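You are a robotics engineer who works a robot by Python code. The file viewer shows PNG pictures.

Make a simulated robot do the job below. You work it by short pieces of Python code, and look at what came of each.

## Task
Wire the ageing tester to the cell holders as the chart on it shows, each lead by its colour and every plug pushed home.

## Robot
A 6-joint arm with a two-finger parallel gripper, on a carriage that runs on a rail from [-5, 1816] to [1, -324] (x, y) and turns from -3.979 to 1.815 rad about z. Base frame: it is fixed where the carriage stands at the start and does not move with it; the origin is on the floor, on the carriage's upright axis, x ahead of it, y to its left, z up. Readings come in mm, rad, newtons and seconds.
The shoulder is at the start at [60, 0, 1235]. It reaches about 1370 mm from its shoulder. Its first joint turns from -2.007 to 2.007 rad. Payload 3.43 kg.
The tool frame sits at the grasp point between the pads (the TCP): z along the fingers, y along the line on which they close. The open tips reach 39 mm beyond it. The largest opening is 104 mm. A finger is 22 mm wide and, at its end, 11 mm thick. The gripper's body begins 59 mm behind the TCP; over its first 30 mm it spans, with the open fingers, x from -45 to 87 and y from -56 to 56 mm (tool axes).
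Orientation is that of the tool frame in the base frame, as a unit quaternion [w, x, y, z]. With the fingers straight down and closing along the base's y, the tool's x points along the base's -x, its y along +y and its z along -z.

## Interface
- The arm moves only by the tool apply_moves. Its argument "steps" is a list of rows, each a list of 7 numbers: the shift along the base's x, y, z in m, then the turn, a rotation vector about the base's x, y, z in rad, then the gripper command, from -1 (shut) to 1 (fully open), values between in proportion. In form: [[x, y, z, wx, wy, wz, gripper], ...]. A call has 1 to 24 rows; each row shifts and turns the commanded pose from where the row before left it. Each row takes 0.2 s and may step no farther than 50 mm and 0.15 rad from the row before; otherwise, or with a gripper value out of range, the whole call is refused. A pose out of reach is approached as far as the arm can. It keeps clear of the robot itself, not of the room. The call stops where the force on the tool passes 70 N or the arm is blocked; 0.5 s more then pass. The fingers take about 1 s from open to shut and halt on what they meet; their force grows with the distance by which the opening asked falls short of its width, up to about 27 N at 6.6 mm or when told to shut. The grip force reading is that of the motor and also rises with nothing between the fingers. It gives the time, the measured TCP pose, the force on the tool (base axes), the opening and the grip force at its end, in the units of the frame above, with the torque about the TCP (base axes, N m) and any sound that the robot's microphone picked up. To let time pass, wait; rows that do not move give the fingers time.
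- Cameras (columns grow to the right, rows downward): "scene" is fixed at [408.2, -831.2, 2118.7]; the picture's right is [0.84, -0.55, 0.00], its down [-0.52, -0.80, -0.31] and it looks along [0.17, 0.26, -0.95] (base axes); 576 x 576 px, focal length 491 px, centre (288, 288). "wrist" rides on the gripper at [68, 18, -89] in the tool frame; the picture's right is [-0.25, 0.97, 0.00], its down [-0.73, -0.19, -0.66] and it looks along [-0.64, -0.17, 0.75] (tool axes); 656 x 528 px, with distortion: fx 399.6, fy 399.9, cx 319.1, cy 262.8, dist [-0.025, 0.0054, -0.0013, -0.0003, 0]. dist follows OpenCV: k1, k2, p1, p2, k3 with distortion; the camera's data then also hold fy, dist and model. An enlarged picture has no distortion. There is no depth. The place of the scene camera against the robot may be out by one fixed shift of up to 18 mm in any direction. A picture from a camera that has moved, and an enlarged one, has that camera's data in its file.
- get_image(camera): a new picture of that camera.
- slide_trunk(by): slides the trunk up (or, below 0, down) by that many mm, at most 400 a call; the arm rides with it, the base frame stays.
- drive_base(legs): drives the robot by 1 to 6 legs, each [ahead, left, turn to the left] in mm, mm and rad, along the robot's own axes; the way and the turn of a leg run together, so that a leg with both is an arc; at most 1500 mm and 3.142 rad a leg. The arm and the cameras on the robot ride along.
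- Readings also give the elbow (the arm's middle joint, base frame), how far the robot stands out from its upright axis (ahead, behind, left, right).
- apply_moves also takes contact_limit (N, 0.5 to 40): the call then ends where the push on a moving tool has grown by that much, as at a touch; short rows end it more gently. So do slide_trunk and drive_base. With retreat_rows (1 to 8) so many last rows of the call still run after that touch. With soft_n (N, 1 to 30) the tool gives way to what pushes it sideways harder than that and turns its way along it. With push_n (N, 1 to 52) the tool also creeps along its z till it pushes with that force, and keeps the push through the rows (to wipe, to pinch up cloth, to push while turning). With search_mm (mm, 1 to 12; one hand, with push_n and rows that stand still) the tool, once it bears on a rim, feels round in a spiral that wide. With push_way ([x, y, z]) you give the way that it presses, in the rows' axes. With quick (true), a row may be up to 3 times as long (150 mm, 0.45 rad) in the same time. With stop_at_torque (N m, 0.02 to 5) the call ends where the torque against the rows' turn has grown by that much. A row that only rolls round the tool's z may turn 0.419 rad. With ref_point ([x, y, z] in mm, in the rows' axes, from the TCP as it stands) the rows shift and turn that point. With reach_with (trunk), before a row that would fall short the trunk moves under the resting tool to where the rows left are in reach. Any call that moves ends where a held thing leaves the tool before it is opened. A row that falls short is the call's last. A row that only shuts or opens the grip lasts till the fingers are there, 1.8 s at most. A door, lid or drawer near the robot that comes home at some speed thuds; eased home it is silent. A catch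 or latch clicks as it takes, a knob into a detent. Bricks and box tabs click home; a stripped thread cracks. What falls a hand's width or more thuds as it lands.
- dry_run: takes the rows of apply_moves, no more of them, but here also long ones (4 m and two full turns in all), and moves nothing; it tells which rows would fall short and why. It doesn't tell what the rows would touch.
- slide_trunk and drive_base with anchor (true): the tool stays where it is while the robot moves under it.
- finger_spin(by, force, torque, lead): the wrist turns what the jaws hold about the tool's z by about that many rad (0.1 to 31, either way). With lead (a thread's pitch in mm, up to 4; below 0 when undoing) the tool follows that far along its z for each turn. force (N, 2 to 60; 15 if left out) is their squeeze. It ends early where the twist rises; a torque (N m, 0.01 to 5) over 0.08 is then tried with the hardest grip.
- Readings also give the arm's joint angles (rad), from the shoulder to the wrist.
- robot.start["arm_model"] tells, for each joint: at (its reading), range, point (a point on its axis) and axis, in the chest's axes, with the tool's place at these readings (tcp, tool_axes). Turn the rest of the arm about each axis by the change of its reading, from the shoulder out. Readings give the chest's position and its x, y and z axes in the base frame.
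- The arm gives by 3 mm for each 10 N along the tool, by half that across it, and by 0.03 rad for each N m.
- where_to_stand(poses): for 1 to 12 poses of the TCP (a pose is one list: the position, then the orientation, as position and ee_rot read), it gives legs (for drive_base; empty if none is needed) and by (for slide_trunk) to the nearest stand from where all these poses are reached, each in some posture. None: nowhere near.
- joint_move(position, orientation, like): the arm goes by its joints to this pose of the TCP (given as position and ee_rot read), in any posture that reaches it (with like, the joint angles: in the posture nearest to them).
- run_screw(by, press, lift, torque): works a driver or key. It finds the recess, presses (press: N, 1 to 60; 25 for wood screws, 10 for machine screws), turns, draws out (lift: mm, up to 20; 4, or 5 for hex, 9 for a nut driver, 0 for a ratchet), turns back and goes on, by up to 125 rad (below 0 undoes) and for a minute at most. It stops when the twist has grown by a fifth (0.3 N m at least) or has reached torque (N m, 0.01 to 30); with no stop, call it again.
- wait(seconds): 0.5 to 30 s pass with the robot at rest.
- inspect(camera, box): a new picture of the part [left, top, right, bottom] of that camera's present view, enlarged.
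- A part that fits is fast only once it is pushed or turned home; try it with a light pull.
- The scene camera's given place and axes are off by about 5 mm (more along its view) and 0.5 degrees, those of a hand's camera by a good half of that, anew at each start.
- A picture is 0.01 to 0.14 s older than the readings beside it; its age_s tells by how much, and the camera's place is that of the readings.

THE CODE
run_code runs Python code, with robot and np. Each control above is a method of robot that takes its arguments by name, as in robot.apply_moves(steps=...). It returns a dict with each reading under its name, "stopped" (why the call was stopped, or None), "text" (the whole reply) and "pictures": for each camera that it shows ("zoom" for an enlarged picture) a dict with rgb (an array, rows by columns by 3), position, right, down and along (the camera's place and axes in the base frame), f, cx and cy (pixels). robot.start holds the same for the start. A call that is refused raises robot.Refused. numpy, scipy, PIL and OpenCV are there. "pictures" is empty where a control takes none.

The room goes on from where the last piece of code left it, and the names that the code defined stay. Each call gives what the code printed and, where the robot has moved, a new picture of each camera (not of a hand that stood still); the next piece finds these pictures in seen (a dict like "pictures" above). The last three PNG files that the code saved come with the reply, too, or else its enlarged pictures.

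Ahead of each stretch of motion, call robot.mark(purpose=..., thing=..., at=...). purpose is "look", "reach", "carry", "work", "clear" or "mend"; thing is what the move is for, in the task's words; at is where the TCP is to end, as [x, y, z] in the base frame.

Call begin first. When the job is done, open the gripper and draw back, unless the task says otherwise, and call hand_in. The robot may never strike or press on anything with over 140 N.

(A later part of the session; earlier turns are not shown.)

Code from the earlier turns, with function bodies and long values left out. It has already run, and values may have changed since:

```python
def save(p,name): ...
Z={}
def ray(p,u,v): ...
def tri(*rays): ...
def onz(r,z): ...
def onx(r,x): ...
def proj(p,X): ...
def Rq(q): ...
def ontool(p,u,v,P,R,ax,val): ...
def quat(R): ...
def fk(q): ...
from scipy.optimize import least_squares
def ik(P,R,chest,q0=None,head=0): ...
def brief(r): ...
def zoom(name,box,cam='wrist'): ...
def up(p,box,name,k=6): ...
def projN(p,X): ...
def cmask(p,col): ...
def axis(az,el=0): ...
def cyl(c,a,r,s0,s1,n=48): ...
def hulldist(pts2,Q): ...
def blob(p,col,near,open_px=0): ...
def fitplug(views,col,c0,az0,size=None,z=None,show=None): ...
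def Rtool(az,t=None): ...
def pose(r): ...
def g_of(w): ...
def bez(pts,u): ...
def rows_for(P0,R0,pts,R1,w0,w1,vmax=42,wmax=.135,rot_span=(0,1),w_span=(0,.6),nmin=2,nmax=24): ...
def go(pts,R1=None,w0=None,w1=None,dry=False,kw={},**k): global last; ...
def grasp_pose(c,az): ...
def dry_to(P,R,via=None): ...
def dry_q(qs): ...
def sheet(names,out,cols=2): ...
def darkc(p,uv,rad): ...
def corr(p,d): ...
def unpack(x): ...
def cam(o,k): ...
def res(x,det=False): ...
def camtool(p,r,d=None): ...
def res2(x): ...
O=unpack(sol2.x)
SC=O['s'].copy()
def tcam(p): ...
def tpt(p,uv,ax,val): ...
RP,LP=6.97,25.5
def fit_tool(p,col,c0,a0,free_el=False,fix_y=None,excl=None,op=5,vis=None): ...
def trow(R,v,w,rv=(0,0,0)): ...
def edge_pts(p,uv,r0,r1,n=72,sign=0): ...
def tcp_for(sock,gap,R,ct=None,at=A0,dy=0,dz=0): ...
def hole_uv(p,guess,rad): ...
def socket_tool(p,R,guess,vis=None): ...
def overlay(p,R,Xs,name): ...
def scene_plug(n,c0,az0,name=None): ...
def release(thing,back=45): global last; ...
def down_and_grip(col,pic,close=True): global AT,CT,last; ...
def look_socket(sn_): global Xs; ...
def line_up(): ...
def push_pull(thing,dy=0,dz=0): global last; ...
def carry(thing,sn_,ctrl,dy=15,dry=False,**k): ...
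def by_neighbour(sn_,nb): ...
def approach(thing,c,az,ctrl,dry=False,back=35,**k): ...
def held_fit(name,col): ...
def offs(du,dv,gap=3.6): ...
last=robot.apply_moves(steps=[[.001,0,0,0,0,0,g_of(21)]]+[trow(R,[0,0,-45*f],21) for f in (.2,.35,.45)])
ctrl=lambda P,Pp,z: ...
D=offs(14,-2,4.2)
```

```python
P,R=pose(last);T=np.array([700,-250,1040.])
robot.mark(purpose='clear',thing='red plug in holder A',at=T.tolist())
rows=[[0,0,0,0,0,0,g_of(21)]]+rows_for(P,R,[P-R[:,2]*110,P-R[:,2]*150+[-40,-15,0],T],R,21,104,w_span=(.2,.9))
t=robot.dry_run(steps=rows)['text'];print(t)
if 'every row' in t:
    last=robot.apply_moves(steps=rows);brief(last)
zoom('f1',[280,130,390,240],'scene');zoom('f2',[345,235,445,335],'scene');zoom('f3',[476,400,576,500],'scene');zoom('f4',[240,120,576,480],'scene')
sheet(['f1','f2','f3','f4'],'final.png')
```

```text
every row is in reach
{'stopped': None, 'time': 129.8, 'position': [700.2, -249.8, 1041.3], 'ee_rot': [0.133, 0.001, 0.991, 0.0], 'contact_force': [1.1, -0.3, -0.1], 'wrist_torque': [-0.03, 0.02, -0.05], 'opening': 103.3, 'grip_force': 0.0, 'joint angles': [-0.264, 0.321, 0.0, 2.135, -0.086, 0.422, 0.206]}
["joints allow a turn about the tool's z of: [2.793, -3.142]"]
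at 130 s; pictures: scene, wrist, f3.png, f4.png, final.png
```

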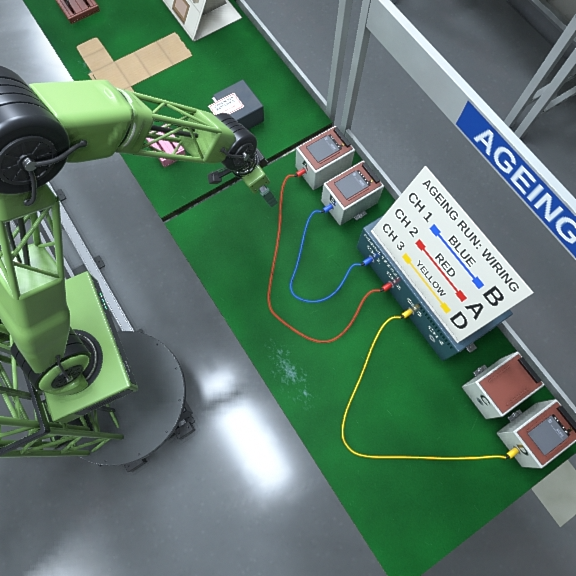

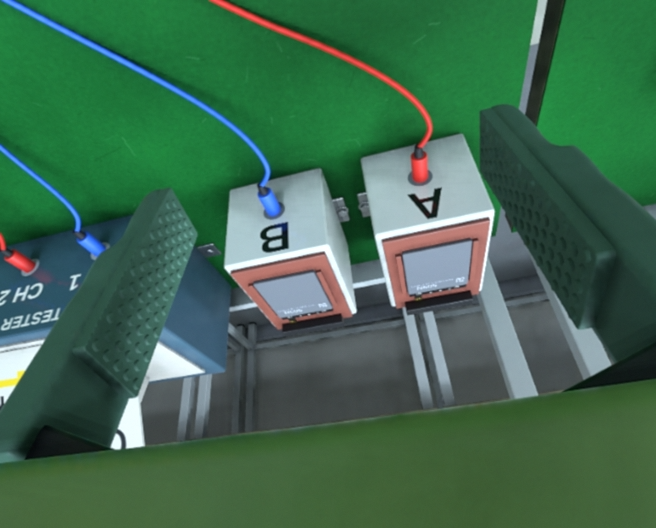

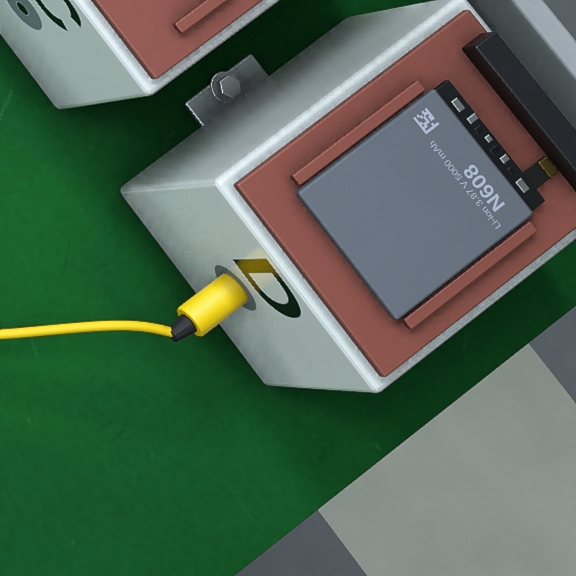

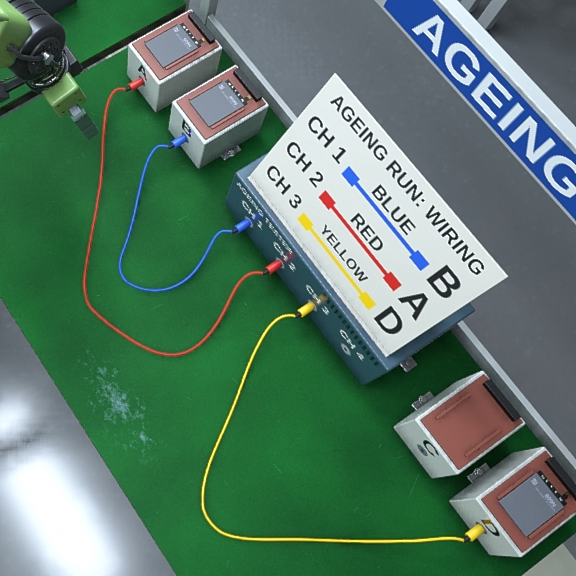

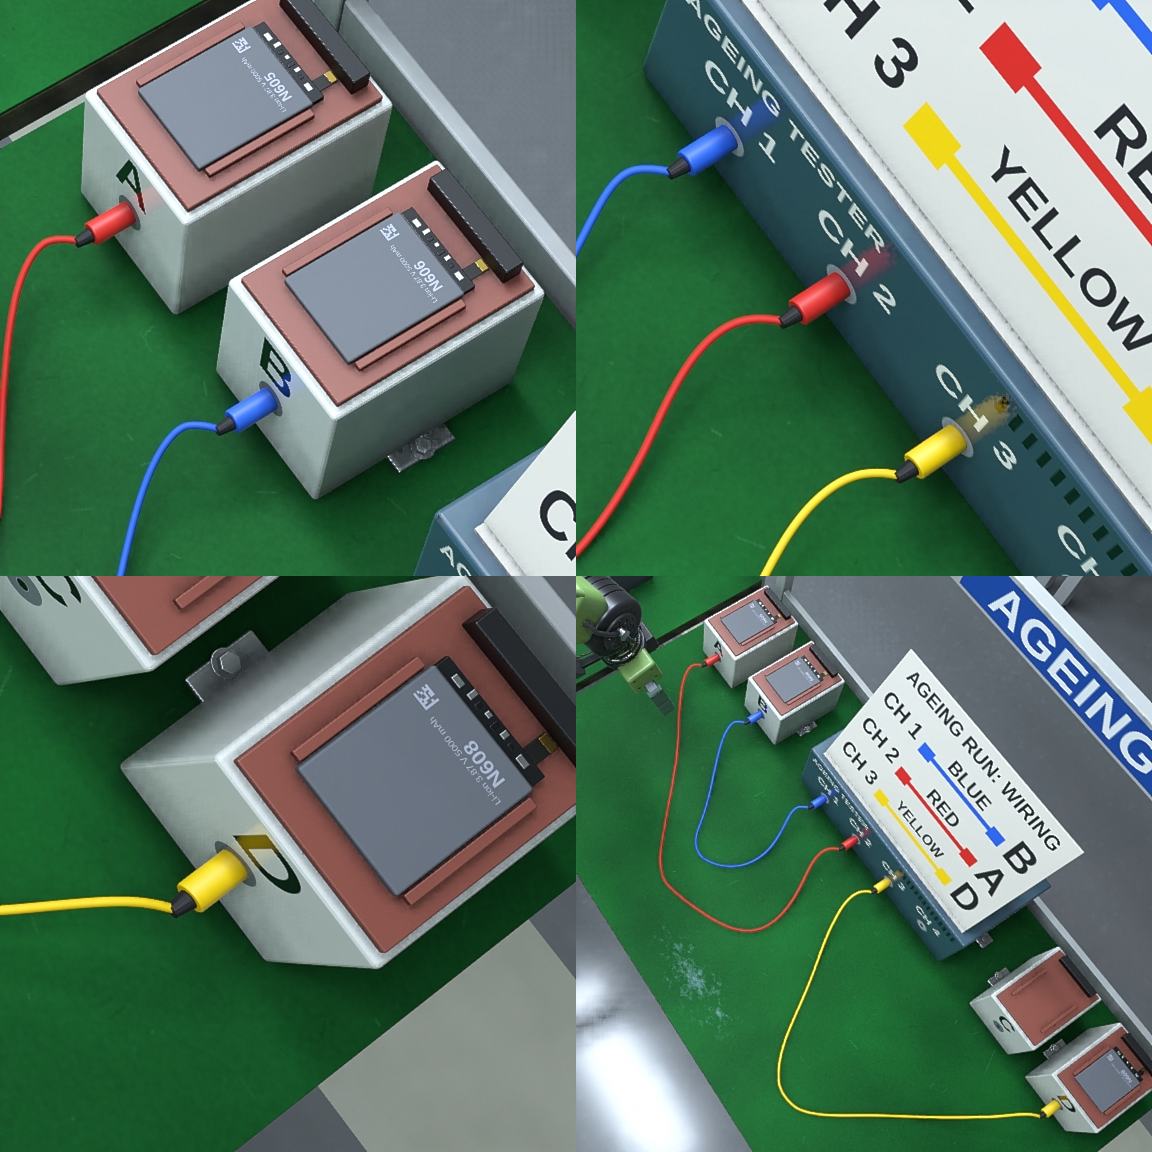

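```python
for sn_,col,k in [('A','r','f1'),('B','b','f1'),('1','b','f2'),('2','r','f2'),('3','y','f2'),('D','y','f3')]:
    q=corr(Z[k],SC);X=O['so'][sn_];ax=np.array([1.,0,0]);c0=X-ax*LP/2
    Q=blob(q,col,projN(q,c0),7);uvf=projN(q,X);Q=Q[np.linalg.norm(Q-uvf,axis=1)>0.45*np.linalg.norm(projN(q,X-ax*LP)-uvf)]
    Q=Q[np.linalg.norm(Q-projN(q,c0),axis=1)<40]
    f=lambda x:hulldist(projN(q,cyl(c0+[-x[0],x[1],0],ax,RP,-LP/2,LP/2)),Q)+.5
    o=least_squares(f,[0.,0.],loss='soft_l1');print(sn_,col,'gap, side (mm):',o.x.round(1))
```

```text
A r gap, side (mm): [-1.2  0.4]
B b gap, side (mm): [-0.6  0. ]
1 b gap, side (mm): [-0.4  0.2]
2 r gap, side (mm): [-0.8 -0. ]
3 y gap, side (mm): [-0.6 -0.2]
D y gap, side (mm): [-0.6  0.1]
at 130 s; pictures: none, as the robot has not moved
```

Request:
hand_in()

```text
Handed in.
```

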